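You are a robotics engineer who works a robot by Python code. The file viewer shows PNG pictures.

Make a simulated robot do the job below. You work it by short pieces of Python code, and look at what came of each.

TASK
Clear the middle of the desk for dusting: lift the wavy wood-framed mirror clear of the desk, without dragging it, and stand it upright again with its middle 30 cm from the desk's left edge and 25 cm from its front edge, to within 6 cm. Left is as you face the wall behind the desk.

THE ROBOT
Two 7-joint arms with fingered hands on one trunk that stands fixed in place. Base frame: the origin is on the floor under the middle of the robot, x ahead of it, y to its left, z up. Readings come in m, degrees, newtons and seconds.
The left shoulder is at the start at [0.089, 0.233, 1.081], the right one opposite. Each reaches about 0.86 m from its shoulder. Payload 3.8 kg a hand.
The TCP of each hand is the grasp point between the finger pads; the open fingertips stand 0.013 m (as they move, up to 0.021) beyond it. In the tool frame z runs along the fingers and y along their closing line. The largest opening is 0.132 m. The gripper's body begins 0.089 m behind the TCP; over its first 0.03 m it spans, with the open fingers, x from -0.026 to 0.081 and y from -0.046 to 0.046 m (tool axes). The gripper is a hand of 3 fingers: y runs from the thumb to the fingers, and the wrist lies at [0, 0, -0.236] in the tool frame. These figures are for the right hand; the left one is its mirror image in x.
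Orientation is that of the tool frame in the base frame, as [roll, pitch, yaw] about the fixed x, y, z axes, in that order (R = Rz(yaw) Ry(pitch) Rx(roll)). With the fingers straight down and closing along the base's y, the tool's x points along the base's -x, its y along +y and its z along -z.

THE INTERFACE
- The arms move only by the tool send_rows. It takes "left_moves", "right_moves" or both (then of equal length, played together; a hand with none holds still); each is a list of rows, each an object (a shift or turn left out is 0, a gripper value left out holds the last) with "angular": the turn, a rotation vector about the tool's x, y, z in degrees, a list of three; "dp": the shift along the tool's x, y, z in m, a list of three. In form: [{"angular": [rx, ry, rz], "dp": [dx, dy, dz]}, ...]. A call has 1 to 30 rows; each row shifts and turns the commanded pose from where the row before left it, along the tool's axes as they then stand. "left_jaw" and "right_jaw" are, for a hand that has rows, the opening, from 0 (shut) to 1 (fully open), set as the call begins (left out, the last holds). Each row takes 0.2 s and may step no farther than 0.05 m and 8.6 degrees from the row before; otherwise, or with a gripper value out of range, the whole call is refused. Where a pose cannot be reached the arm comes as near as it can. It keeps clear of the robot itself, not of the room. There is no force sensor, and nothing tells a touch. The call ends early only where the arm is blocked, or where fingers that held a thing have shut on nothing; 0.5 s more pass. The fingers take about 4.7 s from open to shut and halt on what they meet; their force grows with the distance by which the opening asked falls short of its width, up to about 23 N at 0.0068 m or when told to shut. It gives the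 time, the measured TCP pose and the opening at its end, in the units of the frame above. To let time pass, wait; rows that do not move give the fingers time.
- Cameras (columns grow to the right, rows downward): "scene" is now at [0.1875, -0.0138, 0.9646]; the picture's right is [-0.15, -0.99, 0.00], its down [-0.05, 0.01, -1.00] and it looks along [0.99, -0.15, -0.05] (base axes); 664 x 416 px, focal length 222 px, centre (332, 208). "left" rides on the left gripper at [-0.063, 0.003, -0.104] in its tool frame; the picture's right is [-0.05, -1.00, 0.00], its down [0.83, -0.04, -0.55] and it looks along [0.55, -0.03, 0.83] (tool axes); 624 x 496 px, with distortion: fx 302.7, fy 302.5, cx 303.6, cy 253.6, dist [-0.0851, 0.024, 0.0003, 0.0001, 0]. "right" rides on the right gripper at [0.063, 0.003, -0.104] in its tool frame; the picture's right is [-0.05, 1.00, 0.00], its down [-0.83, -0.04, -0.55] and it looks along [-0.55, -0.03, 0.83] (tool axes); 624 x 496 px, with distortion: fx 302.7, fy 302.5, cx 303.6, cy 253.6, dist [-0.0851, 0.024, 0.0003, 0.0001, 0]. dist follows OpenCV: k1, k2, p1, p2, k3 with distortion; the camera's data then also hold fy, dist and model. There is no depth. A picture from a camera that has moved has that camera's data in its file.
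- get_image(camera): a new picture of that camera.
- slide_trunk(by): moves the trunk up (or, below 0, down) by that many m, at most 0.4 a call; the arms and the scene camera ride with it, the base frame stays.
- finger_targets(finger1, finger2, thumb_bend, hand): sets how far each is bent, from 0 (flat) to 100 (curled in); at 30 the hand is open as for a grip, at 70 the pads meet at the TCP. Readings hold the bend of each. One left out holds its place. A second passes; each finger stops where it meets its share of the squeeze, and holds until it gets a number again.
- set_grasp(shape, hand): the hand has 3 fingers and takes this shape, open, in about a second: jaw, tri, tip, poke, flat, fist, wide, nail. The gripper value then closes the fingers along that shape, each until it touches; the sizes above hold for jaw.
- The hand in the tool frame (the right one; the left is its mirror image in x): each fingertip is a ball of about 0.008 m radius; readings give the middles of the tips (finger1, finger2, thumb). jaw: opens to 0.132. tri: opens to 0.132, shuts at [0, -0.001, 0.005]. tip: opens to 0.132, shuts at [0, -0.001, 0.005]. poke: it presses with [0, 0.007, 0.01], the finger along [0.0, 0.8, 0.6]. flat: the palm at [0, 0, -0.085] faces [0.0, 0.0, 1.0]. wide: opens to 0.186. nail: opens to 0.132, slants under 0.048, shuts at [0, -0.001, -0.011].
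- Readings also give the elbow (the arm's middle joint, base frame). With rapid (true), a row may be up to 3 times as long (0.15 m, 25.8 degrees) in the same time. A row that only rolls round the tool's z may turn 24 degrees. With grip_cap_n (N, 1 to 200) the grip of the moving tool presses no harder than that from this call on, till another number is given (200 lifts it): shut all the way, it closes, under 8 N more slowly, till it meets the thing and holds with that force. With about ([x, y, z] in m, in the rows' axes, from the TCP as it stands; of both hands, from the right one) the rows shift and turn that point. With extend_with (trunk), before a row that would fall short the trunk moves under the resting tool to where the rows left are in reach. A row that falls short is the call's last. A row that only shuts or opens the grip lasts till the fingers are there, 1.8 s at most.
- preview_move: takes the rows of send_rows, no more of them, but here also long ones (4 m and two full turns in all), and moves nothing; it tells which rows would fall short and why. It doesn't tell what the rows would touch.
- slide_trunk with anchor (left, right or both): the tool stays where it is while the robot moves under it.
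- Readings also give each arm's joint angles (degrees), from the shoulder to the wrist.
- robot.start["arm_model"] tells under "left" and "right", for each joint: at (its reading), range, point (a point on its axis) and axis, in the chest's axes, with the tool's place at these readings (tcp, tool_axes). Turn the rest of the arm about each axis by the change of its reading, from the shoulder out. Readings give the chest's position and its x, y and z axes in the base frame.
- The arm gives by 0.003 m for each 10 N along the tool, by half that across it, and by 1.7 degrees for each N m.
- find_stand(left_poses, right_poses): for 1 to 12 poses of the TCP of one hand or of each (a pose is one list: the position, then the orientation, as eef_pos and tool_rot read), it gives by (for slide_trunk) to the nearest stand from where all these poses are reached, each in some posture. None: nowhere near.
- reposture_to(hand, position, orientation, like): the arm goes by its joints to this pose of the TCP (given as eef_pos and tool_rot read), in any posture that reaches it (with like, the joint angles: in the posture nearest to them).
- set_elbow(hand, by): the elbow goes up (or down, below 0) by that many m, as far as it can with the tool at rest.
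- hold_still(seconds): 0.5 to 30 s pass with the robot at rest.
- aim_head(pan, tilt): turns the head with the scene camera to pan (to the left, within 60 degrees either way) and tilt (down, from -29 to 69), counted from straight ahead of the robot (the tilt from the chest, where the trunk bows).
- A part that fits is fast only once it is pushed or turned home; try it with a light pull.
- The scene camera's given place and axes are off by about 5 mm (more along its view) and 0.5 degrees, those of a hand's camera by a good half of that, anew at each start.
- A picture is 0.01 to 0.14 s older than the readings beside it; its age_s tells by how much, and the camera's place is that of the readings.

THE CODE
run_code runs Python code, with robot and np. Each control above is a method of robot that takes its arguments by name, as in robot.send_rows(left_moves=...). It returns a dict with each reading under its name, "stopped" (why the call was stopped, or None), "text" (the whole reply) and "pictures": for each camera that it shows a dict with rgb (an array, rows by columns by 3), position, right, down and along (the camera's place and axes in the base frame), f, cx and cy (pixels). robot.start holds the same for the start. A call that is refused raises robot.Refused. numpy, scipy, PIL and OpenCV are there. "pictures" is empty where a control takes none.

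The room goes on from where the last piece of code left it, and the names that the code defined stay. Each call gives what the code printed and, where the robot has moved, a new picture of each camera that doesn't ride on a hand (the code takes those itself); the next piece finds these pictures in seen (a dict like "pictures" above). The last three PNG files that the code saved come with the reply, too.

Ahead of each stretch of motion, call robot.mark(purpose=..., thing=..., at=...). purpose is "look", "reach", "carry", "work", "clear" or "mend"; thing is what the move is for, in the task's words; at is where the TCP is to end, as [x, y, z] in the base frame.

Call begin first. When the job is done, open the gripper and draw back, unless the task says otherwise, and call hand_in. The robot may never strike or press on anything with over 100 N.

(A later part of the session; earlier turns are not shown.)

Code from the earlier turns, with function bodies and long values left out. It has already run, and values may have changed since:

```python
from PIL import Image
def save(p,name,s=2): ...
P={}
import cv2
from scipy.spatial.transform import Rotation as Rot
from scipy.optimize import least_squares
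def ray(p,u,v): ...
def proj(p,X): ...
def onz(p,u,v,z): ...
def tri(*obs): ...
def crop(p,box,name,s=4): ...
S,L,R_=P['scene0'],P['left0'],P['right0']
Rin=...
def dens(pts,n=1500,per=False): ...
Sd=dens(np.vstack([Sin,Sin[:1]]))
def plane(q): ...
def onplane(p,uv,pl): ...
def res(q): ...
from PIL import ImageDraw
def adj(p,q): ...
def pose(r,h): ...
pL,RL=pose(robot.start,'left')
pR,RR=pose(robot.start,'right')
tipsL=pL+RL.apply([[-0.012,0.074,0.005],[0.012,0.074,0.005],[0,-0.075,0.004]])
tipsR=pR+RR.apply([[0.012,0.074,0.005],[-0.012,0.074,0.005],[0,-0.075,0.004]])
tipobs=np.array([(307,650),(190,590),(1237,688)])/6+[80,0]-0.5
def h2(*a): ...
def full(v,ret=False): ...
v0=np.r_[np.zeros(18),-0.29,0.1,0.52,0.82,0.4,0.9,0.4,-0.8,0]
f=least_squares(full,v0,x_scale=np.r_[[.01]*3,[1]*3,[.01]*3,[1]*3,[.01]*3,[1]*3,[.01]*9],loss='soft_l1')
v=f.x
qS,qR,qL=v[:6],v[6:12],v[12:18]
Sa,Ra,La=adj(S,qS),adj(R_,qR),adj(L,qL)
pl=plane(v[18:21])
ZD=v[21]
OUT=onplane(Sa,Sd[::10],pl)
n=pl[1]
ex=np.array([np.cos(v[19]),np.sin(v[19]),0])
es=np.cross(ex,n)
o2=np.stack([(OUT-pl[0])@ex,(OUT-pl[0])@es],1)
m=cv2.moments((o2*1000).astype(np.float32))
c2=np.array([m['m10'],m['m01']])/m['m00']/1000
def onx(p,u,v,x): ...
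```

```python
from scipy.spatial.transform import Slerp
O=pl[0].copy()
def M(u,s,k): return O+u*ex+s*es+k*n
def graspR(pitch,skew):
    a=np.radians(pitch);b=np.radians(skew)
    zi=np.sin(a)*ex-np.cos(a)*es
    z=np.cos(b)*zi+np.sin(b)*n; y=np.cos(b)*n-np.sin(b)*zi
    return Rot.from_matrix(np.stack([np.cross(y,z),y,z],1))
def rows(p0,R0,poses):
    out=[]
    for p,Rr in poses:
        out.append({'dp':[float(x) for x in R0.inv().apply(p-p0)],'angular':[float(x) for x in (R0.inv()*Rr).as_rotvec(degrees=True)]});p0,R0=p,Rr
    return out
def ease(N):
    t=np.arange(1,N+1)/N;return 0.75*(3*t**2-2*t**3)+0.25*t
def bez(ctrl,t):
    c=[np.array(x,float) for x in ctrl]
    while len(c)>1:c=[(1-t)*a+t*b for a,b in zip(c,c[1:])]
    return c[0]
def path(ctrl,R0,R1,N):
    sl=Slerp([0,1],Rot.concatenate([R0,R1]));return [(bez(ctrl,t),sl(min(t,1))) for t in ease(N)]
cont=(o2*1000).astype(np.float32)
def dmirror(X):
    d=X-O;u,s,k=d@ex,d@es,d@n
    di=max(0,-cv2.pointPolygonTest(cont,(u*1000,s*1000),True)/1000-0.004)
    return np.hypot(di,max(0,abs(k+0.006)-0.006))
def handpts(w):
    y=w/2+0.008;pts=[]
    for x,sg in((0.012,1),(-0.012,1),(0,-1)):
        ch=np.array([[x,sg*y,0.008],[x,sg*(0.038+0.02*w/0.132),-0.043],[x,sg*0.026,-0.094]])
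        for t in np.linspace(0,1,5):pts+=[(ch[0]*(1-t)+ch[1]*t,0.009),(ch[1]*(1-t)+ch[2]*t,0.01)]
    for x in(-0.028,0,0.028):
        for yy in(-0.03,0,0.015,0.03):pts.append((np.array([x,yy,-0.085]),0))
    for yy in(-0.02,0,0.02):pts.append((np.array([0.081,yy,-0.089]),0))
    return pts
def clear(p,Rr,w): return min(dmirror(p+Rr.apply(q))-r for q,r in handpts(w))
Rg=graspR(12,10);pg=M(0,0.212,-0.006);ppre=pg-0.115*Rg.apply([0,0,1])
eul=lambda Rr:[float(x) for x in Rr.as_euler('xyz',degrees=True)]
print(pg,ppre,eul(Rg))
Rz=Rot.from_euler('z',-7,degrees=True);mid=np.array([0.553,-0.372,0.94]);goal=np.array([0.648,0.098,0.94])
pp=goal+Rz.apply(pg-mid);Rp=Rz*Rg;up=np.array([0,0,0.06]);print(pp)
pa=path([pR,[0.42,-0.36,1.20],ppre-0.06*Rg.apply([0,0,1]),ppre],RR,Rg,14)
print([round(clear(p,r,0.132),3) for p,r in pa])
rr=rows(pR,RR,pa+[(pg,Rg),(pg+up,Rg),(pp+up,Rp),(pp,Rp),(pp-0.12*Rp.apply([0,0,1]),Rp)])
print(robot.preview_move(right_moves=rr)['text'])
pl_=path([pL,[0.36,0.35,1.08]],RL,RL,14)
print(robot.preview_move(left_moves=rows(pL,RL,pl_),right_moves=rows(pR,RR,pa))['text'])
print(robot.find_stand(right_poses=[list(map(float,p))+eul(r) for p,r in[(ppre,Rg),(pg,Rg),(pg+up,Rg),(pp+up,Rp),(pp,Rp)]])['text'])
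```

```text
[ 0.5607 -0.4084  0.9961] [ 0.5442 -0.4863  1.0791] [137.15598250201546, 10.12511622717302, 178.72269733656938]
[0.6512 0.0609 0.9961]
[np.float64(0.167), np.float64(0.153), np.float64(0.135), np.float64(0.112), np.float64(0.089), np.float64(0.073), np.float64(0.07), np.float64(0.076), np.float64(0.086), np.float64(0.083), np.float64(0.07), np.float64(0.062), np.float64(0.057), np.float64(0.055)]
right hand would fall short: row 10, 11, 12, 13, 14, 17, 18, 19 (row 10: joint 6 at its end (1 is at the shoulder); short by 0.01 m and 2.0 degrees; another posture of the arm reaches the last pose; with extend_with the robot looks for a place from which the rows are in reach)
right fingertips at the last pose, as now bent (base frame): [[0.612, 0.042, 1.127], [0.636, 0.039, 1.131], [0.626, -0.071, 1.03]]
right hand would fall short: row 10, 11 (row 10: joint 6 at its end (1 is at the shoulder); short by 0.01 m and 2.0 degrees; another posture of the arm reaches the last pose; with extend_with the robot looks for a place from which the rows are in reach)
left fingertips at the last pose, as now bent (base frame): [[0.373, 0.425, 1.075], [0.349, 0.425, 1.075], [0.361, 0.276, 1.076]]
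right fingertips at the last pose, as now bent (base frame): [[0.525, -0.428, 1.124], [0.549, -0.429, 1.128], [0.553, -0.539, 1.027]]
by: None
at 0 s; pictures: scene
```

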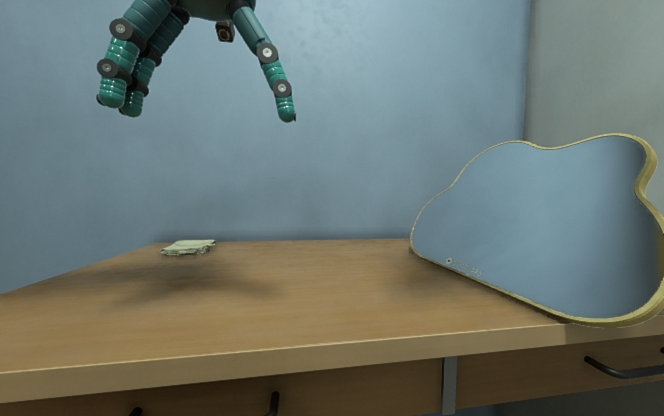

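```python
AM=robot.start['arm_model']
def chest(r): return np.array(r['chest position']),np.array(r['chest axes']).T
def rodr(a,t):
    K=np.array([[0,-a[2],a[1]],[a[2],0,-a[0]],[-a[1],a[0],0]]);return np.eye(3)+np.sin(t)*K+(1-np.cos(t))*K@K
def fk(q,h,ch):
    m=AM[h];Rm=np.eye(3);t=np.zeros(3);pts=[]
    for i in range(7):
        a=np.array(m['axis'][i]);a=a/np.linalg.norm(a);p=np.array(m['point'][i]);pts.append(ch[0]+ch[1]@(Rm@p+t))
        Ri=rodr(a,np.radians(q[i]-m['at'][i]));t=t+Rm@(p-Ri@p);Rm=Rm@Ri
    return ch[0]+ch[1]@(Rm@np.array(m['tcp'])+t),ch[1]@Rm@np.array(m['tool_axes']).T,np.array(pts)
ch0=chest(robot.start);q0=np.array(robot.start['right_joint angles'])
print(fk(q0,'right',ch0))
def ik(p,Rr,h,ch,qi,w=0.002):
    lo,hi=np.array(AM[h]['range']).T;Rt=Rr.as_matrix()
    def r(q):
        a,b,_=fk(q,h,ch);return np.r_[(a-p)*1000,Rot.from_matrix(Rt.T@b).as_rotvec(degrees=True)*3,w*(q-qi),0.02*np.maximum(0,15-np.minimum(q-lo,hi-q))]
    f=least_squares(r,np.clip(qi,lo+.1,hi-.1),bounds=(lo,hi),max_nfev=80);return f.x,np.linalg.norm(f.fun[:3]),np.linalg.norm(f.fun[3:6])/3
for nm,(p,r) in dict(pre=(ppre,Rg),g=(pg,Rg),lift=(pg+up,Rg),over=(pp+up,Rp),place=(pp,Rp),back=(pp-0.1*Rp.apply([0,0,1]),Rp)).items():
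    print(nm,ik(p,r,'right',ch0,q0),robot.find_stand(right_poses=[list(map(float,p))+eul(r)])['text'])
```

```text
(array([ 0.3686, -0.2394,  1.1674]), array([[-1.    ,  0.0018,  0.0021],
       [ 0.0018,  1.    ,  0.0015],
       [-0.0021,  0.0015, -1.    ]]), array([[ 0.0599, -0.1739,  1.0588],
       [ 0.0669, -0.2425,  1.0566],
       [ 0.083 , -0.3001,  1.1326],
       [ 0.1428, -0.417 ,  1.3186],
       [ 0.2198, -0.371 ,  1.3621],
       [ 0.3681, -0.2397,  1.4037],
       [ 0.3683, -0.2396,  1.3487]]))
pre (array([-44.8307, 145.1742,   3.0563,  11.55  ,  37.0888, 114.9916,
        61.2812]), np.float64(6.640445381294513), np.float64(2.6505994953560736)) by: None
g (array([-37.4039, 134.1855,  41.6577,  50.7619,  -6.0625,  86.1987,
        68.5296]), np.float64(0.004196424518197741), np.float64(0.0008934954646996302)) by: 0.0
lift (array([-32.0646, 136.9357,  39.7455,  43.2858,  -5.2116,  94.2188,
        72.3484]), np.float64(0.0017715074909055303), np.float64(0.0006911046381641106)) by: 0.0
over (array([-49.7743, 147.    ,  90.0112,  96.3811, -60.6464,  25.9635,
       146.9412]), np.float64(87.2301428131656), np.float64(19.471723415135422)) by: 0.0
place (array([-55.8389, 147.    ,  90.01  ,  98.7621, -66.0423,  22.4629,
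       147.8446]), np.float64(93.38806263324823), np.float64(18.2824282414719)) by: 0.0
back (array([-47.0111, 147.    ,  90.0133,  89.7478, -52.1855,  38.4204,
       138.8541]), np.float64(40.694778999313144), np.float64(12.50683897132498)) by: 0.0
at 0 s; pictures: scene
```

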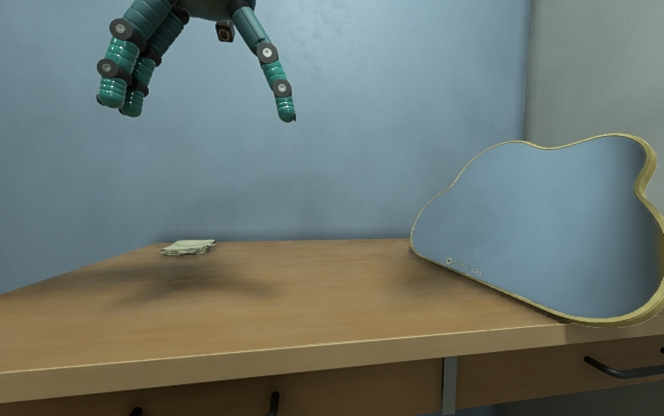

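```python
rng=np.random.default_rng(0);lo,hi=np.array(AM['right']['range']).T
for nm,(p,r) in dict(g=(pg,Rg),place=(pp,Rp)).items():
    sols=[]
    for i in range(30):
        q,e,a=ik(p,r,'right',ch0,rng.uniform(lo,hi),w=0.01)
        if e<1 and a<0.3: sols.append(np.r_[q,fk(q,'right',ch0)[2][3]])
    sols=np.array(sols);print(nm);print(np.round(sols[np.argsort(sols[:,0])],2).tolist())
for (u,s,k,pit,sk) in [(-0.08,0.30,-0.012,25,5),(-0.1,0.30,-0.012,30,5),(-0.06,0.30,-0.01,22,3)]:
    p1=M(u,s,k);R1=graspR(pit,sk)
    pa=path([pR,[0.39,-0.34,1.18],p1-0.06*R1.apply([0,0,1]),p1],RR,R1,12)
    print(p1,ik(p1,R1,'right',ch0,q0),[float(round(clear(p,r,0.10),3)) for p,r in pa])
    rr=rows(pR,RR,pa+[(pg,Rg),(pg+up,Rg)]+path([pg+up,pp+up],Rg,Rp,12)+[(pp,Rp),(pp-0.12*Rp.apply([0,0,1]),Rp)])
    print(robot.preview_move(right_moves=rr)['text'])
```

```text
g
[[-51.97, 130.62, 69.72, 50.12, 158.62, -87.91, -104.79, 0.24, -0.49, 1.16], [-51.33, 130.68, 68.59, 50.16, -20.82, 87.8, 74.99, 0.24, -0.49, 1.16], [-50.75, 130.77, 67.57, 50.17, -20.31, 87.72, 74.77, 0.24, -0.49, 1.16], [-46.17, 131.55, 59.22, 50.32, -16.02, 87.12, 72.97, 0.24, -0.48, 1.17], [-27.82, 142.85, 11.76, 51.39, -164.0, -87.07, -121.93, 0.26, -0.44, 1.21], [-27.81, 142.85, 11.75, 51.41, -164.0, -87.06, -121.93, 0.26, -0.44, 1.21], [-27.11, 145.2, 6.01, 51.46, -158.8, -87.87, -124.37, 0.26, -0.43, 1.22], [-26.88, 147.0, 1.9, 51.49, -154.88, -88.62, -126.16, 0.27, -0.43, 1.22], [-26.88, 147.0, 1.9, 51.5, -154.88, -88.62, -126.16, 0.27, -0.43, 1.22], [73.22, 70.74, 3.41, 61.97, -79.03, 112.53, 99.94, 0.28, -0.5, 1.02], [73.49, 68.67, 6.85, 61.99, -82.42, 114.74, 100.34, 0.28, -0.49, 1.01], [73.53, 68.43, 7.23, 61.99, -82.82, 115.0, 100.38, 0.28, -0.49, 1.01], [73.54, 68.43, 7.22, 61.98, 97.19, -115.0, -79.63, 0.28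, -0.49, 1.01], [73.54, 68.43, 7.22, 61.98, 97.19, -115.0, -79.63, 0.28, -0.49, 1.01], [73.81, 77.66, -9.28, 62.0, 112.1, -105.37, -82.31, 0.26, -0.51, 1.04], [95.19, 91.99, -58.71, 63.25, -41.11, 90.41, 87.06, 0.24, -0.52, 1.12], [106.56, 93.49, -75.93, 63.58, -35.43, 87.84, 83.85, 0.23, -0.52, 1.14], [138.32, 39.5, 122.77, 63.19, 84.5, 115.0, 26.3, 0.38, -0.31, 1.2], [138.32, 39.5, 122.77, 63.2, 84.5, 115.0, 26.3, 0.38, -0.31, 1.2], [142.0, 42.12, 128.84, 63.03, -102.41, -110.27, -152.87, 0.37, -0.32, 1.22], [144.83, 90.01, -133.74, 62.91, -15.43, 81.96, 71.41, 0.24, -0.5, 1.2], [144.92, 44.6, 133.92, 62.89, 71.84, 106.39, 28.26, 0.36, -0.33, 1.23], [151.0, 87.18, -145.81, 62.55, -8.96, 81.17, 67.5, 0.24, -0.49, 1.21], [151.54, 52.01, 147.0, 62.51, -123.12, -97.1, -147.16, 0.33, -0.36, 1.25]]
place
[[96.87, 5.74, 9.22, 71.27, 38.43, -104.71, -48.69, 0.39, -0.16, 0.97], [97.19, 19.96, -11.98, 71.31, -119.57, 93.03, 141.39, 0.4, -0.22, 0.98], [97.2, 19.99, -12.02, 71.3, 60.49, -93.01, -38.6, 0.4, -0.22, 0.98], [101.09, -6.46, 29.68, 71.56, -164.0, 111.12, 118.3, 0.37, -0.1, 0.98], [104.63, 36.01, -39.95, 71.78, 85.27, -74.67, -32.92, 0.41, -0.29, 1.04], [109.95, 41.11, -52.55, 72.05, -84.65, 66.77, 147.07, 0.41, -0.3, 1.08], [110.12, 41.22, -52.89, 72.05, 95.63, -66.57, -32.96, 0.41, -0.3, 1.08], [114.73, -18.79, 62.49, 72.22, 164.0, 111.16, 97.92, 0.34, -0.04, 1.03], [114.73, -18.78, 62.49, 72.22, 164.0, 111.16, 97.92, 0.34, -0.04, 1.03], [114.73, -18.78, 62.49, 72.22, 164.0, 111.16, 97.92, 0.34, -0.04, 1.03], [114.87, 44.13, -62.77, 72.25, -76.57, 60.79, 145.99, 0.4, -0.31, 1.1], [117.32, -19.83, 67.56, 72.3, 159.75, 110.34, 95.21, 0.34, -0.03, 1.04], [124.57, 47.12, -81.16, 72.46, -61.23, 51.15, 141.53, 0.39, -0.31, 1.15], [124.85, 47.15, -81.66, 72.46, 119.22, -50.92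, -38.65, 0.39, -0.31, 1.15], [126.06, -21.74, 83.89, 72.46, 147.13, 106.67, 87.44, 0.33, -0.01, 1.07], [144.39, 43.91, -118.09, 72.24, -19.65, 37.74, 119.38, 0.37, -0.28, 1.23], [153.15, -12.51, 137.34, 71.84, 109.86, 84.9, 70.25, 0.31, -0.02, 1.19], [154.42, 35.77, -140.58, 71.77, -164.0, -37.35, -83.31, 0.35, -0.23, 1.27], [154.42, 35.76, -140.58, 71.77, -164.0, -37.35, -83.31, 0.35, -0.23, 1.27]]
[ 0.4858 -0.4675  1.0673] (array([ 17.8943, 100.2294,  32.945 ,  75.9392, -48.5551,  90.019 ,
        94.5983]), np.float64(0.0017193128701533504), np.float64(0.0001190199312476834)) [0.177, 0.161, 0.138, 0.109, 0.079, 0.056, 0.047, 0.047, 0.052, 0.048, 0.043, 0.041]
every row is in reach
right fingertips at the last pose, as now bent (base frame): [[0.613, 0.043, 1.127], [0.636, 0.039, 1.131], [0.626, -0.07, 1.03]]
[ 0.4658 -0.4693  1.0673] (array([ 17.8738,  89.1884,  45.9362,  84.8289, -59.6708,  93.1906,
       102.2292]), np.float64(0.000597429975860265), np.float64(5.166766834666276e-05)) [0.177, 0.161, 0.139, 0.111, 0.082, 0.059, 0.05, 0.048, 0.052, 0.048, 0.042, 0.041]
every row is in reach
right fingertips at the last pose, as now bent (base frame): [[0.613, 0.043, 1.127], [0.636, 0.039, 1.131], [0.626, -0.07, 1.03]]
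[ 0.5055 -0.464   1.0683] (array([  6.5934, 113.4622,  27.8455,  68.8735, -34.2711,  85.256 ,
        85.5415]), np.float64(0.00020618060788592455), np.float64(7.3568490652555e-05)) [0.177, 0.161, 0.138, 0.109, 0.079, 0.055, 0.047, 0.048, 0.054, 0.051, 0.046, 0.044]
right hand would fall short: row 21, 22, 23, 24, 25, 26, 27, 28 (row 21: joint 2 at its end (1 is at the shoulder); short by 0.017 m and 0.0 degrees; another posture of the arm reaches the last pose; with extend_with the robot looks for a place from which the rows are in reach)
right fingertips at the last pose, as now bent (base frame): [[0.613, 0.043, 1.127], [0.636, 0.039, 1.131], [0.626, -0.07, 1.03]]
at 0 s; pictures: scene
```

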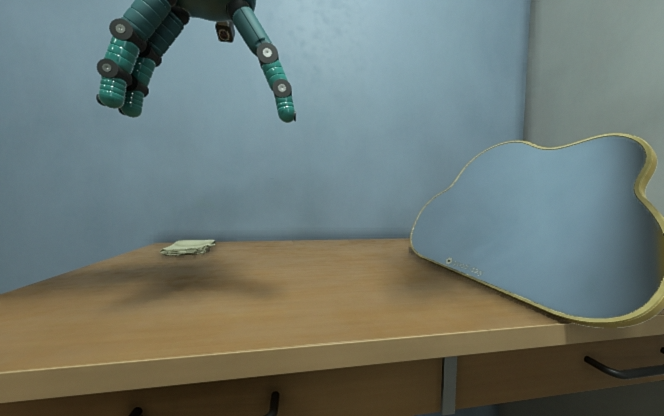

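```python
p1=M(-0.09,0.30,-0.02);R1=graspR(28,8)
pa=path([pR,[0.39,-0.34,1.18],p1-0.06*R1.apply([0,0,1]),p1],RR,R1,13)
pL1=np.array([0.36,0.35,1.08]);pl_=path([pL,pL1],RL,RL,13)
print([float(round(clear(p,r,0.10),3)) for p,r in pa],[float(round(clear(p,r,0.132),3)) for p,r in pa])
t1=robot.preview_move(right_moves=rows(pR,RR,pa+[(pg,Rg),(pg+up,Rg)]+path([pg+up,pp+up],Rg,Rp,12)+[(pp,Rp),(pp-0.12*Rp.apply([0,0,1]),Rp)]))['text'];print(t1)
t2=robot.preview_move(left_moves=rows(pL,RL,pl_),right_moves=rows(pR,RR,pa))['text'];print(t2)
if t1.startswith('every') and t2.startswith('every'):
    robot.mark(purpose='reach',thing='wavy wood-framed mirror',at=[float(x) for x in pg])
    r=robot.send_rows(left_moves=rows(pL,RL,pl_),right_moves=rows(pR,RR,pa),right_jaw=0.75);print(r['text'])
    cur=(p1,R1);print(p1,eul(R1))
    P['right1']=robot.get_image(camera='right')['pictures']['right'];save(P['right1'],'right1.png')
```

```text
[0.178, 0.164, 0.143, 0.117, 0.089, 0.063, 0.049, 0.046, 0.052, 0.05, 0.041, 0.036, 0.034] [0.167, 0.153, 0.133, 0.108, 0.081, 0.06, 0.052, 0.054, 0.064, 0.064, 0.055, 0.051, 0.05]
every row is in reach
right fingertips at the last pose, as now bent (base frame): [[0.612, 0.043, 1.127], [0.636, 0.04, 1.131], [0.626, -0.07, 1.03]]
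every row is in reach
left fingertips at the last pose, as now bent (base frame): [[0.372, 0.425, 1.075], [0.348, 0.425, 1.075], [0.36, 0.276, 1.076]]
right fingertips at the last pose, as now bent (base frame): [[0.458, -0.413, 1.102], [0.479, -0.417, 1.112], [0.488, -0.529, 1.013]]
clock: 3.1
left_eef_pos: [0.3613, 0.3516, 1.0805]
left_tool_rot: [-179.8, 0.0, -179.9]
left_width: 0.1318
left_shape: jaw
left_bend: [30.0, 30.0, 30.0]
left_fingertips: [[-0.012, 0.0742, 0.0059], [0.0115, 0.0736, 0.0051], [-0.0004, -0.0755, 0.0034]]
left_joint angles: [124.9, 105.8, -59.3, 115.8, -57.5, 113.8, -42.4]
left_elbow: [0.1654, 0.5321, 1.1794]
right_eef_pos: [0.4765, -0.4748, 1.0634]
right_tool_rot: [136.3, 23.2, 169.5]
right_width: 0.0973
right_shape: jaw
right_bend: [40.0, 40.0, 41.0]
right_fingertips: [[0.0116, 0.0571, 0.0054], [-0.0123, 0.0579, 0.0046], [-0.0007, -0.0581, 0.0038]]
right_joint angles: [30.3, 87.5, 36.3, 78.9, -60.6, 98.1, 100.1]
right_elbow: [0.1416, -0.5596, 1.0524]
left joints allow a turn about the tool's z of: [130.0, -210.0]
right joints allow a turn about the tool's z of: [80.0, -280.0]
trunk travel left (down, up): [-0.369, 0.113]
chest position: [0.0421, -0.0004, 1.068]
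chest axes: [[0.8885, 0.0, -0.4589], [0.0, 1.0, 0.0], [0.4589, 0.0, 0.8885]]
head pan, tilt: [-8.4, 2.7]
[ 0.4764 -0.4752  1.063 ] [136.4296642865296, 23.388170451392053, 169.34886505847254]
at 3 s; pictures: scene, right1.png
```

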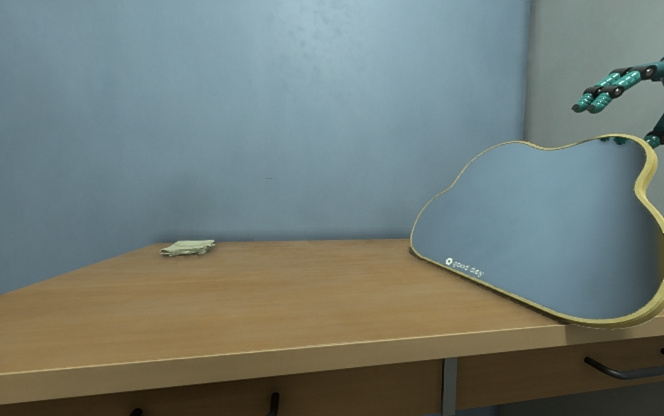

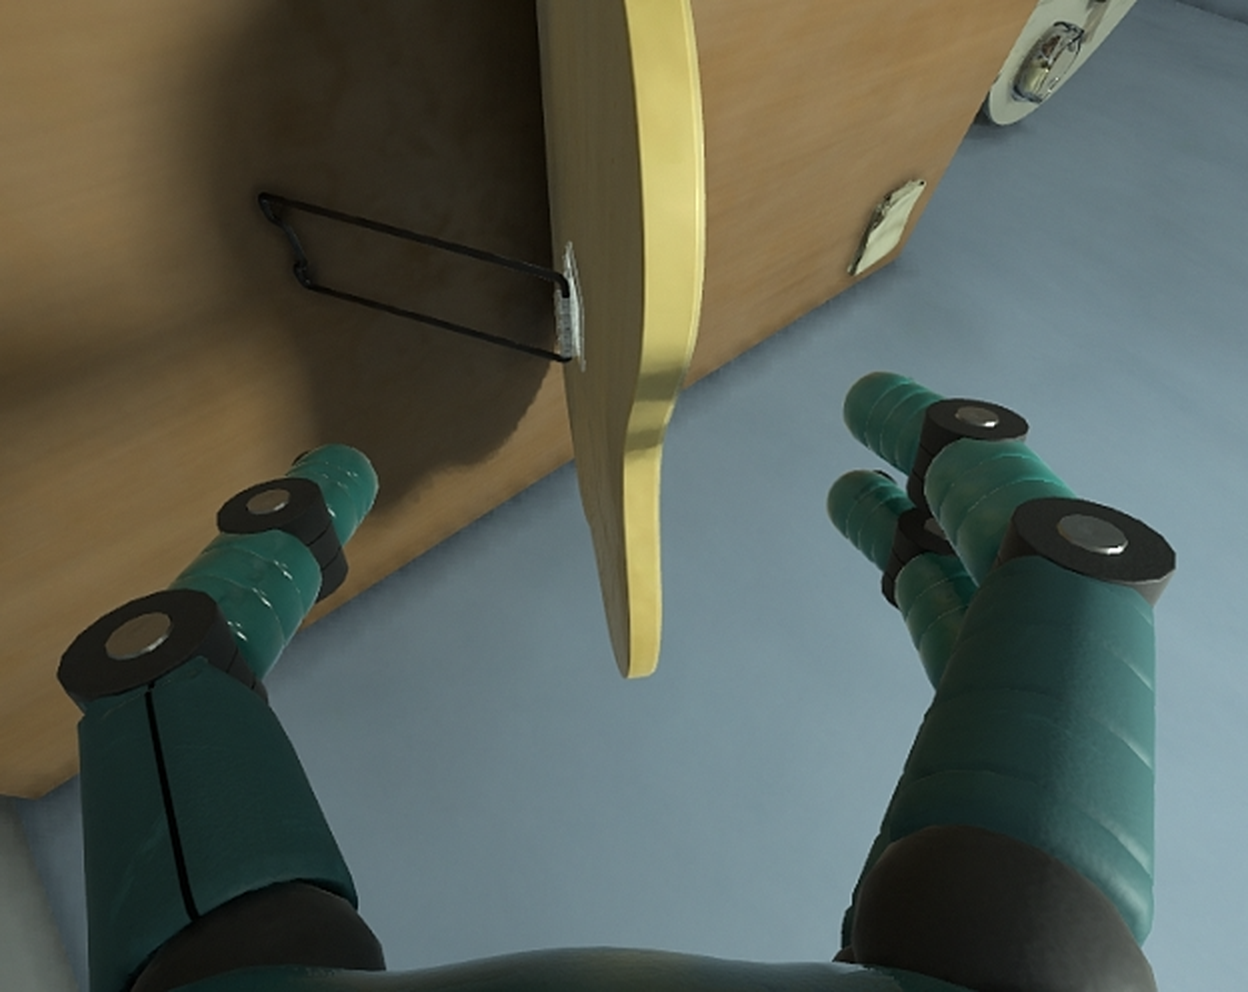

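```python
R1a=adj(P['right1'],qR)
def overlay(p,sets,name,s=2):
    im=Image.fromarray(p['rgb']);im=im.resize((im.width*s,im.height*s),Image.LANCZOS);d=ImageDraw.Draw(im)
    for X,c in sets:
        X=np.atleast_2d(X);X=X[(X-p['position'])@p['along']>0.02]
        for u,v_ in (proj(p,X)+0.5)*s:d.ellipse((u-1.5,v_-1.5,u+1.5,v_+1.5),fill=c)
    im.save(name)
overlay(R1a,[(OUT,'red'),(OUT-0.012*n,'blue')],'a.png')
loc=lambda X:np.array([(X-O)@ex,(X-O)@es,(X-O)@n])
for uv in h2((264,203),(303,280)):
    X=onz(R1a,*uv,ZD+0.003);print('foot',X,loc(X))
for uv in h2((850,272),(862,235),(895,190),(925,182)):print('cloth',onz(R1a,*uv,ZD+0.01))
for uv in h2((897,260),(35,797),(600,440),(1000,70)):print('desk',onz(R1a,*uv,ZD))
for uv in h2((566,285),(566,358),(569,243),(583,370)):
    o,d=ray(R1a,*uv)
    print([loc(o+d*((u-(o-O)@ex)/(d@ex))) for u in(-0.04,-0.03,0.03,0.04)])
print(loc(R1a['position']))
crop(P['right1'],(110,60,370,220),'b.png',5)
```

```text
foot [ 0.5374 -0.4653  0.824 ] [-0.0283  0.0956 -0.144 ]
foot [ 0.5817 -0.4613  0.824 ] [ 0.0161  0.0956 -0.1439]
cloth [0.8553 0.212  0.831 ]
cloth [0.7916 0.1932 0.831 ]
cloth [0.7412 0.2285 0.831 ]
cloth [0.7554 0.3158 0.831 ]
desk [0.9166 0.4035 0.821 ]
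desk [ 0.8948 -0.7979  0.821 ]
desk [ 0.9018 -0.2238  0.821 ]
desk [0.6387 0.4006 0.821 ]
[array([-0.04  ,  0.1841, -0.0156]), array([-0.03  ,  0.1726, -0.0146]), array([ 0.03  ,  0.104 , -0.0091]), array([ 0.04  ,  0.0926, -0.0082])]
[array([-0.04  ,  0.2199, -0.0197]), array([-0.03  ,  0.2108, -0.0191]), array([ 0.03  ,  0.156 , -0.0151]), array([ 0.04  ,  0.1468, -0.0144])]
[array([-0.04  ,  0.1603, -0.0117]), array([-0.03  ,  0.1473, -0.0105]), array([ 0.03  ,  0.0696, -0.0034]), array([ 0.04  ,  0.0566, -0.0022])]
[array([-0.04  ,  0.226 , -0.0147]), array([-0.03  ,  0.2173, -0.0137]), array([ 0.03  ,  0.1648, -0.0078]), array([ 0.04  ,  0.1561, -0.0068])]
[-0.196   0.3625 -0.03  ]
at 3 s; pictures: a.png, b.png
```

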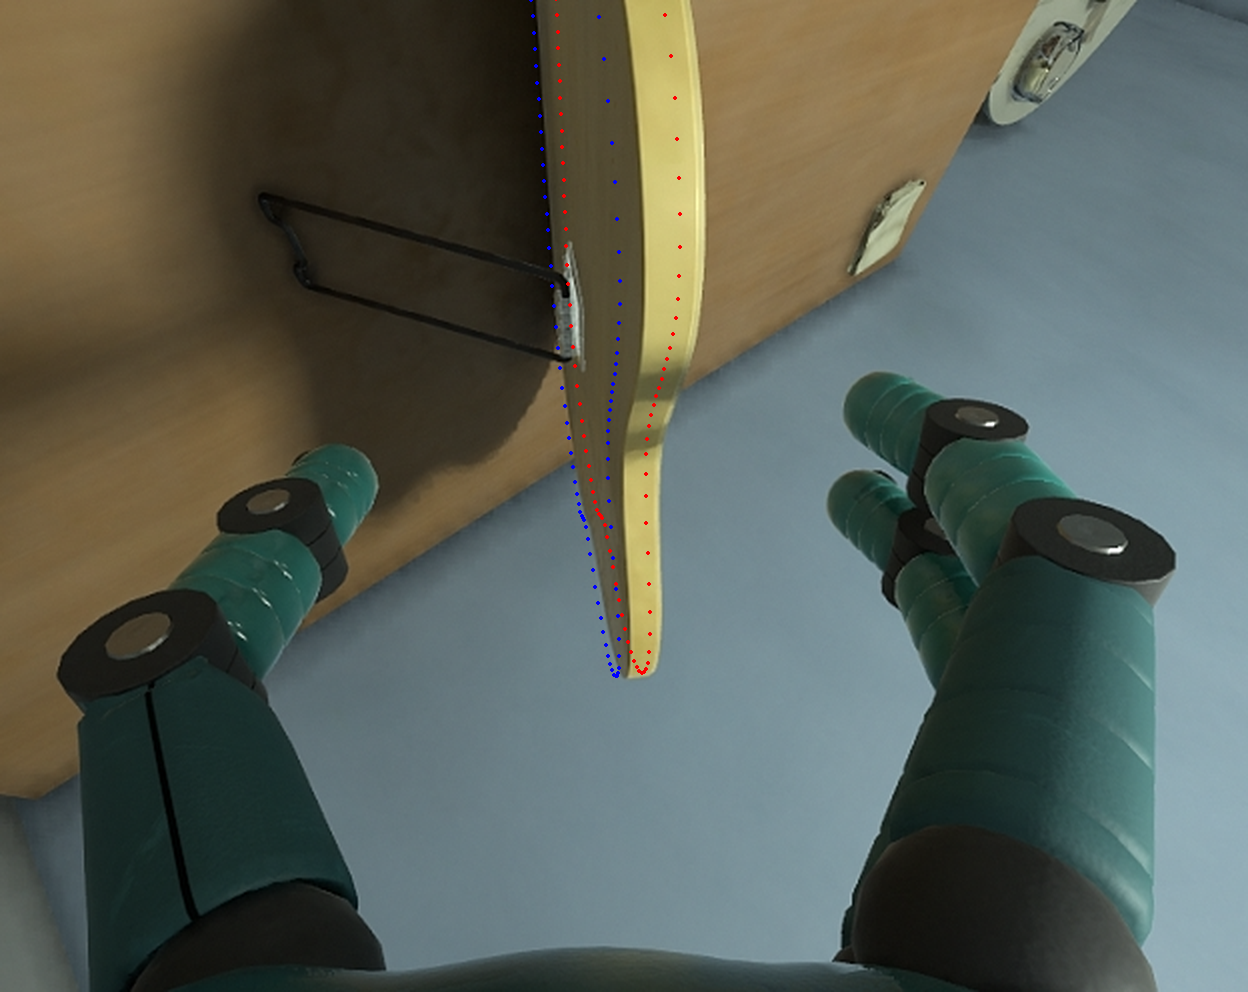

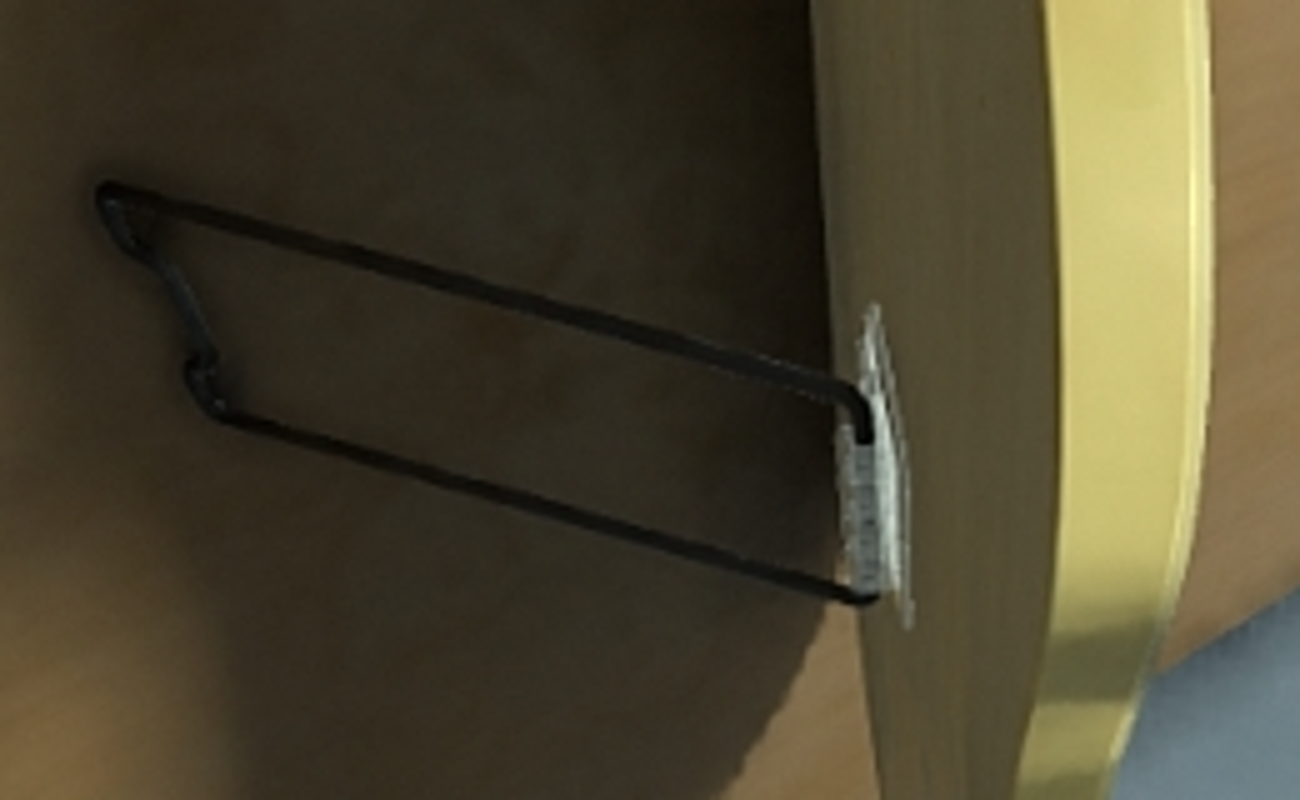

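```python
O=pl[0]+0.0045*n
pg=M(-0.003,0.212,-0.006);Rg=graspR(12,10)
pa=path([p1,M(-0.035,0.262,-0.011),pg],R1,Rg,9)
def clear2(p,Rr): return [float(round(dmirror(p+Rr.apply(q)),3)) for q in ([0.081,0.015,-0.089],[0.028,0.015,-0.085],[-0.028,0.015,-0.085])]
print([clear2(*a) for a in pa]);print([float(round(clear(p,r,0.05),3)) for p,r in pa])
pp=goal+Rz.apply(pg-mid);Rp=Rz*Rg
t1=robot.preview_move(right_moves=rows(*cur,pa+[(pg+up,Rg)]+path([pg+up,pp+up],Rg,Rp,12)+[(pp,Rp),(pp-0.12*Rp.apply([0,0,1]),Rp)]))['text'];print(t1)
if t1.startswith('every') and min(min(clear2(*a)) for a in pa)>0.003:
    robot.mark(purpose='reach',thing='wavy wood-framed mirror',at=[float(x) for x in pg])
    r=robot.send_rows(right_moves=rows(*cur,pa),right_jaw=0.4);print(r['text']);cur=(pg,Rg);print(pg,eul(Rg))
    P['right2']=robot.get_image(camera='right')['pictures']['right']
    overlay(adj(P['right2'],qR),[(OUT+0.0045*n,'red'),(OUT-0.0075*n,'blue')],'a.png')
    P['scene2']=robot.get_image(camera='scene')['pictures']['scene'];crop(P['scene2'],(464,70,664,230),'b.png',6)
```

```text
[[0.101, 0.093, 0.111], [0.09, 0.084, 0.105], [0.076, 0.073, 0.097], [0.061, 0.061, 0.086], [0.045, 0.051, 0.065], [0.031, 0.043, 0.045], [0.02, 0.036, 0.028], [0.013, 0.029, 0.016], [0.009, 0.025, 0.008]]
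[0.008, 0.007, 0.007, 0.01, 0.013, 0.015, 0.015, 0.009, 0.007]
every row is in reach
right fingertips at the last pose, as now bent (base frame): [[0.61, 0.035, 1.118], [0.633, 0.032, 1.123], [0.623, -0.054, 1.044]]
clock: 5.3
left_eef_pos: [0.3614, 0.3513, 1.0804]
left_tool_rot: [-179.9, 0.0, -179.9]
left_width: 0.1318
left_shape: jaw
left_bend: [30.0, 30.0, 30.0]
left_fingertips: [[-0.012, 0.0742, 0.0059], [0.0115, 0.0736, 0.0051], [-0.0004, -0.0755, 0.0034]]
left_joint angles: [124.9, 105.8, -59.3, 115.9, -57.5, 113.8, -42.4]
left_elbow: [0.1622, 0.5315, 1.1832]
right_eef_pos: [0.558, -0.403, 0.9995]
right_tool_rot: [137.1, 10.0, 178.7]
right_width: 0.0528
right_shape: jaw
right_bend: [54.0, 54.0, 54.0]
right_fingertips: [[0.0121, 0.0347, 0.0052], [-0.0113, 0.0339, 0.005], [-0.0004, -0.0346, 0.0038]]
right_joint angles: [73.6, 80.1, -12.9, 63.9, -64.0, 102.8, 98.2]
right_elbow: [0.2527, -0.5109, 1.0508]
right joints allow a turn about the tool's z of: [80.0, -270.0]
trunk travel left (down, up): [-0.369, 0.113]
chest position: [0.0421, -0.0004, 1.068]
chest axes: [[0.8885, 0.0, -0.4589], [0.0, 1.0, 0.0], [0.4589, 0.0, 0.8885]]
head pan, tilt: [-8.4, 2.7]
[ 0.5574 -0.4049  0.9985] [137.15598250201546, 10.12511622717302, 178.72269733656938]
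at 5 s; pictures: scene, a.png, b.png
```

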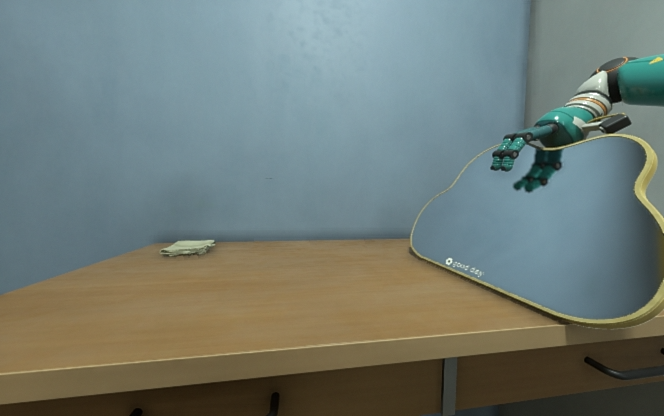

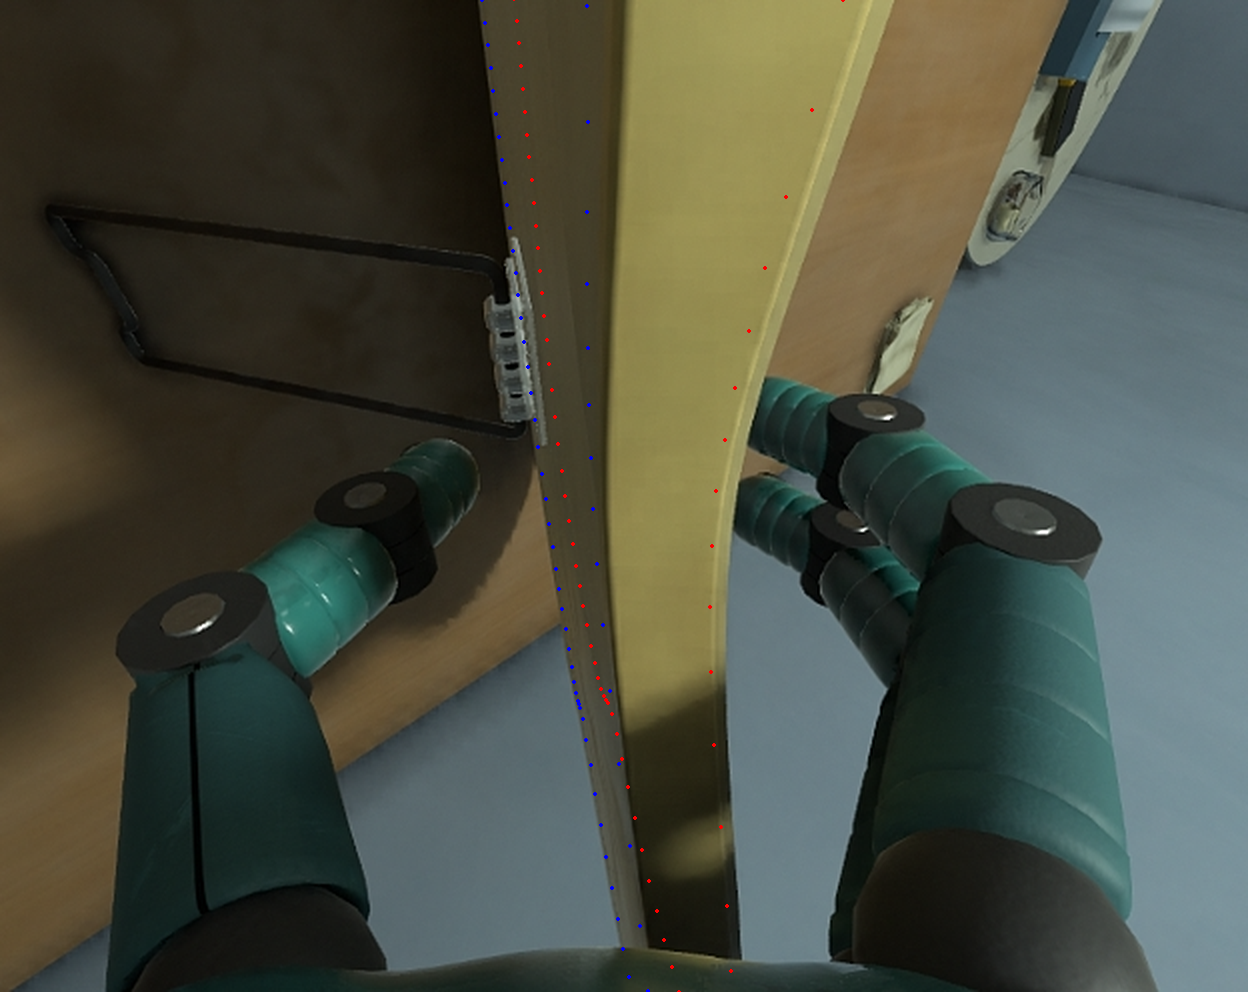

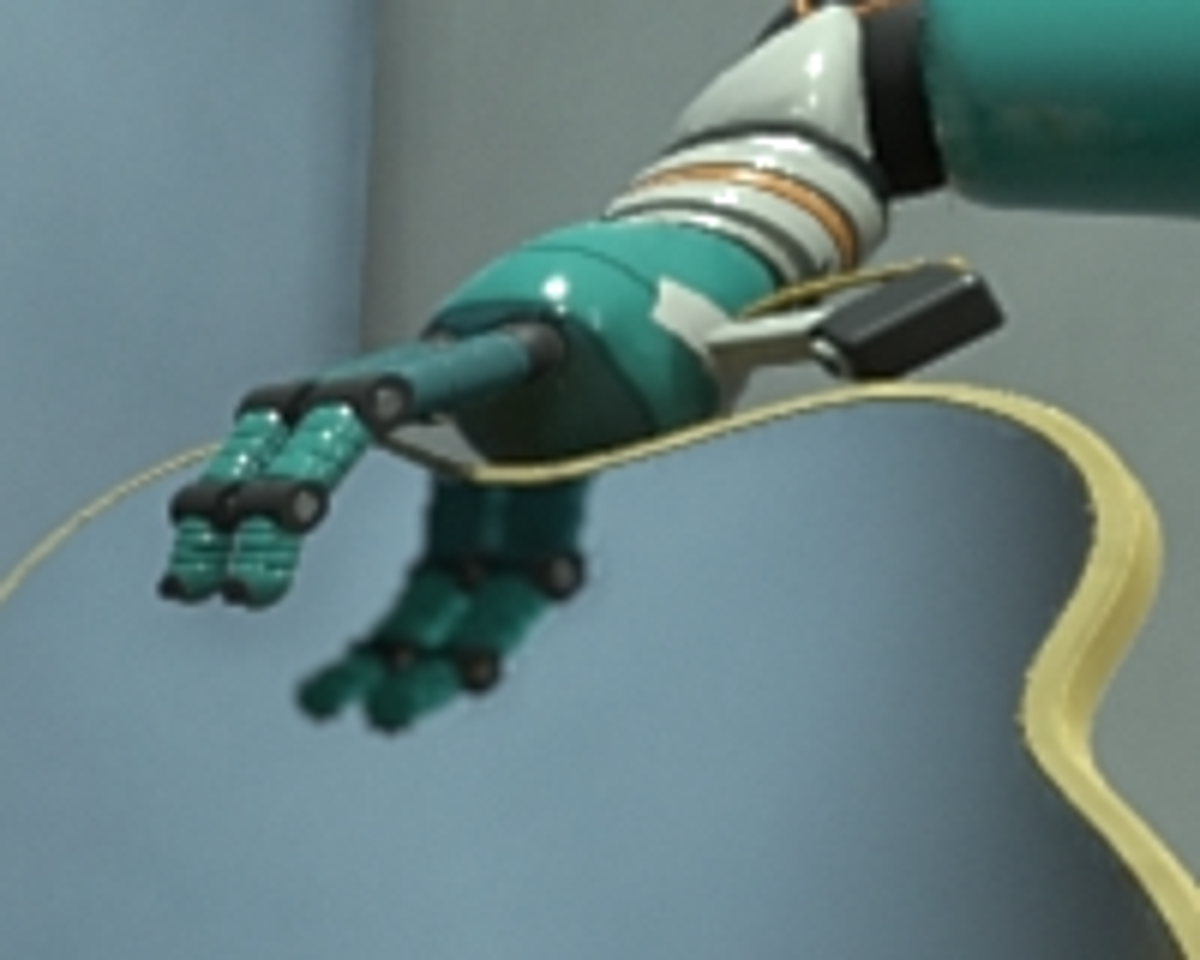

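```python
robot.mark(purpose='reach',thing='wavy wood-framed mirror',at=[float(x) for x in pg])
Z={'dp':[0,0,0],'angular':[0,0,0]}
r=robot.send_rows(right_moves=[Z],right_jaw=0.0)
def show(r):
    print(r['stopped'],{k:r[k] for k in r if k.startswith('right_') or k=='clock'})
show(r);rg=r
P['right3']=robot.get_image(camera='right')['pictures']['right']
overlay(adj(P['right3'],qR),[(OUT+0.0045*n,'red'),(OUT-0.0075*n,'blue')],'a.png')
P['scene3']=robot.get_image(camera='scene')['pictures']['scene'];crop(P['scene3'],(464,70,664,230),'b.png',6)
```

```text
None {'clock': 8.2, 'right_eef_pos': [0.5579, -0.4028, 0.9992], 'right_tool_rot': [137.2, 10.2, 178.6], 'right_width': 0.0092, 'right_shape': 'jaw', 'right_bend': [70.0, 70.0, 65.0], 'right_fingertips': [[0.0116, 0.008, 0.0048], [-0.0116, 0.0084, 0.005], [0.0005, -0.015, 0.0036]], 'right_joint angles': [73.5, 80.1, -12.9, 64.1, -64.0, 102.7, 98.2], 'right_elbow': [0.2546, -0.5139, 1.0536]}
at 8 s; pictures: scene, a.png, b.png
```

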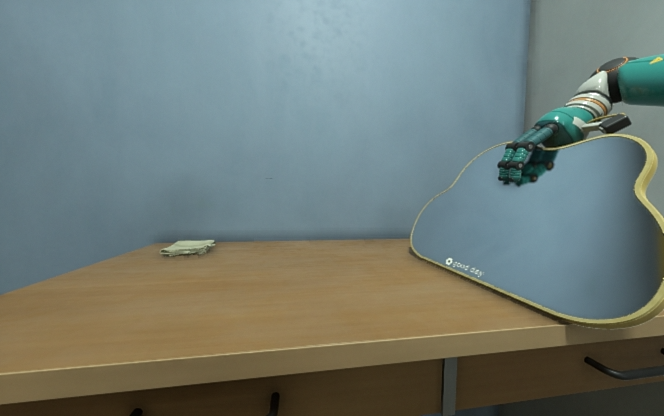

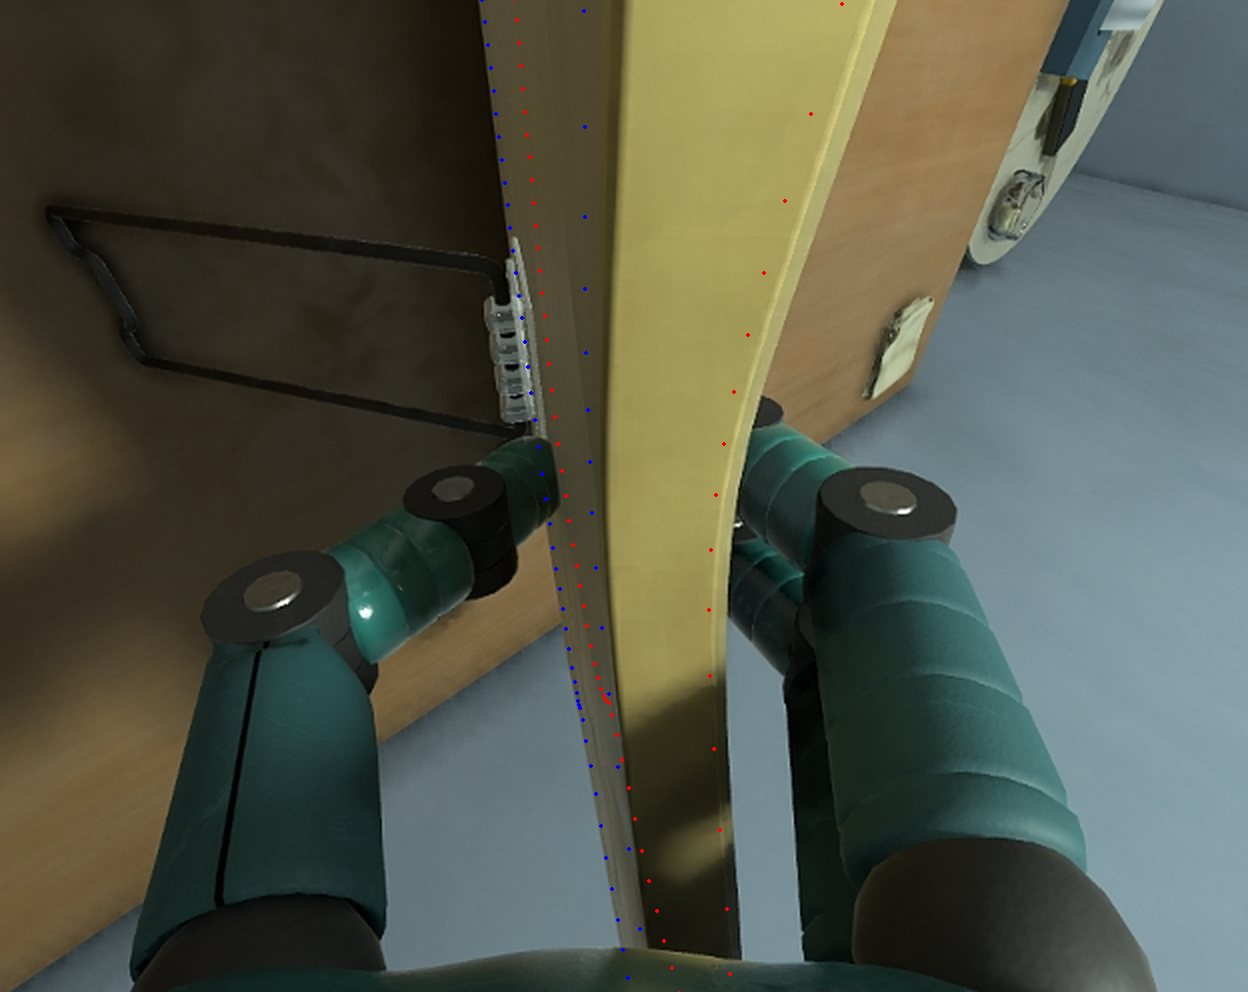

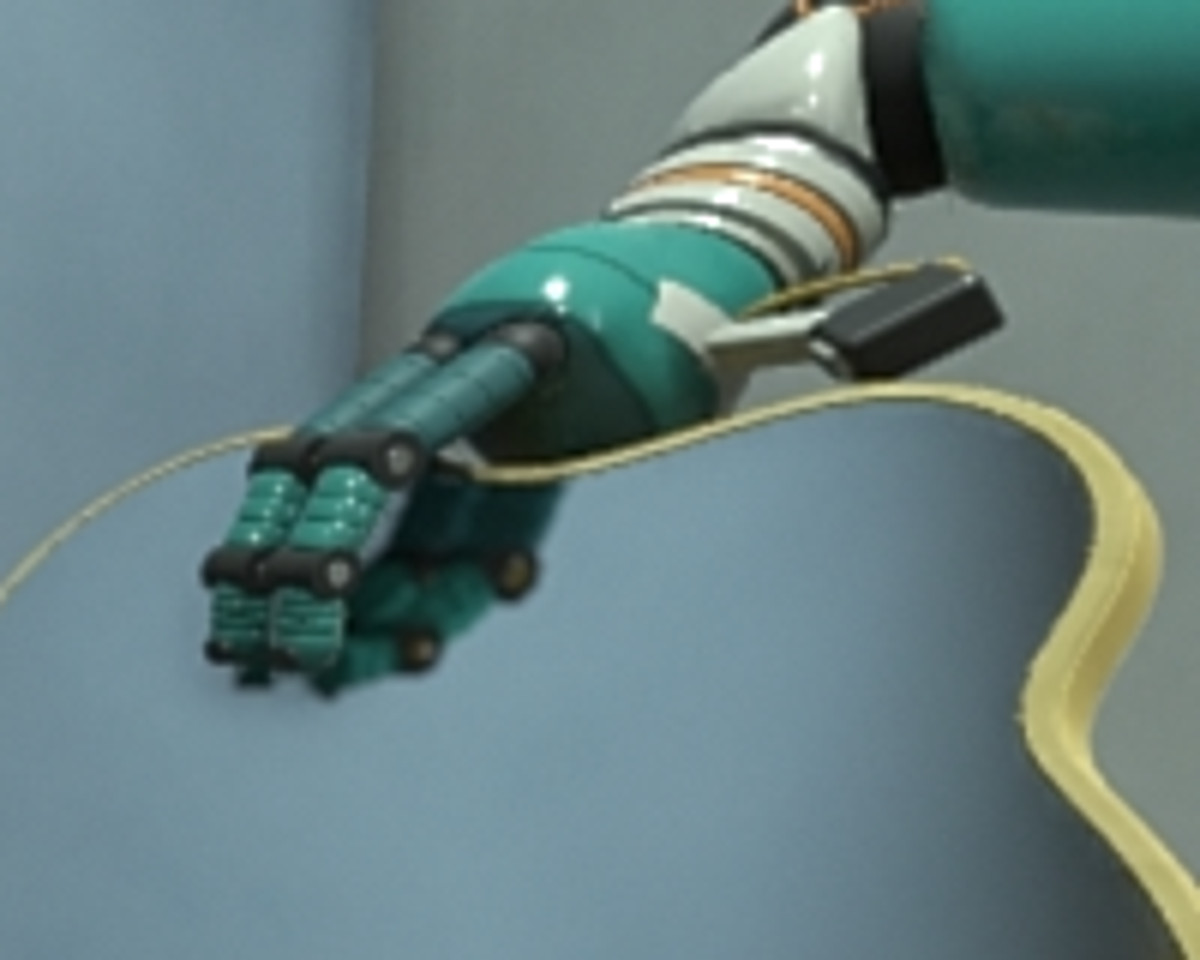

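```python
def tilt(deg,ax=None): return Rot.from_rotvec(np.radians(deg)*(ex if ax is None else ax))
print(tilt(4).apply(es),es)
pa=[(pg+[0,dy,dz],tilt(a)*Rg) for dy,dz,a in [(0.001,0.004,1.2),(0.002,0.011,3),(0.003,0.021,4),(0.004,0.033,4),(0.005,0.045,4),(0.006,0.055,4),(0.007,0.06,4)]]
Rc=pa[-1][1]
t1=robot.preview_move(right_moves=rows(*cur,pa+path([pa[-1][0],pp+up],Rc,Rz*Rc,16)+[(pp,Rz*Rc),(pp-0.12*Rp.apply([0,0,1]),Rp)]))['text'];print(t1)
if t1.startswith('every'):
    robot.mark(purpose='carry',thing='wavy wood-framed mirror',at=[float(x) for x in pp])
    r=robot.send_rows(right_moves=rows(*cur,pa));show(r);cur=pa[-1];print(cur[0],eul(cur[1]))
    P['right4']=robot.get_image(camera='right')['pictures']['right']
    dd=pose(r,'right')[0]-pose(rg,'right')[0]
    overlay(adj(P['right4'],qR),[(OUT+0.0045*n+dd,'red'),(OUT-0.0075*n+dd,'blue')],'a.png')
    P['scene4']=robot.get_image(camera='scene')['pictures']['scene'];overlay(adj(P['scene4'],qS),[(OUT+dd,'red')],'b.png')
```

```text
[ 0.0536 -0.5892  0.8062] [ 0.0484 -0.5317  0.8455]
every row is in reach
right fingertips at the last pose, as now bent (base frame): [[0.61, -0.002, 1.085], [0.634, -0.006, 1.089], [0.622, -0.023, 1.072]]
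None {'clock': 10.6, 'right_eef_pos': [0.5574, -0.3983, 1.0579], 'right_tool_rot': [133.3, 9.7, 178.0], 'right_width': 0.0073, 'right_shape': 'jaw', 'right_bend': [71.0, 70.0, 65.0], 'right_fingertips': [[0.0115, 0.0066, 0.0044], [-0.0117, 0.007, 0.0065], [0.0007, -0.0161, 0.0041]], 'right_joint angles': [84.0, 81.2, -17.2, 58.9, -60.2, 106.9, 101.5], 'right_elbow': [0.2614, -0.5097, 1.0807]}
[ 0.5574 -0.3979  1.0585] [133.12439833280067, 9.649858010595251, 178.03013476805546]
at 11 s; pictures: scene, a.png, b.png
```

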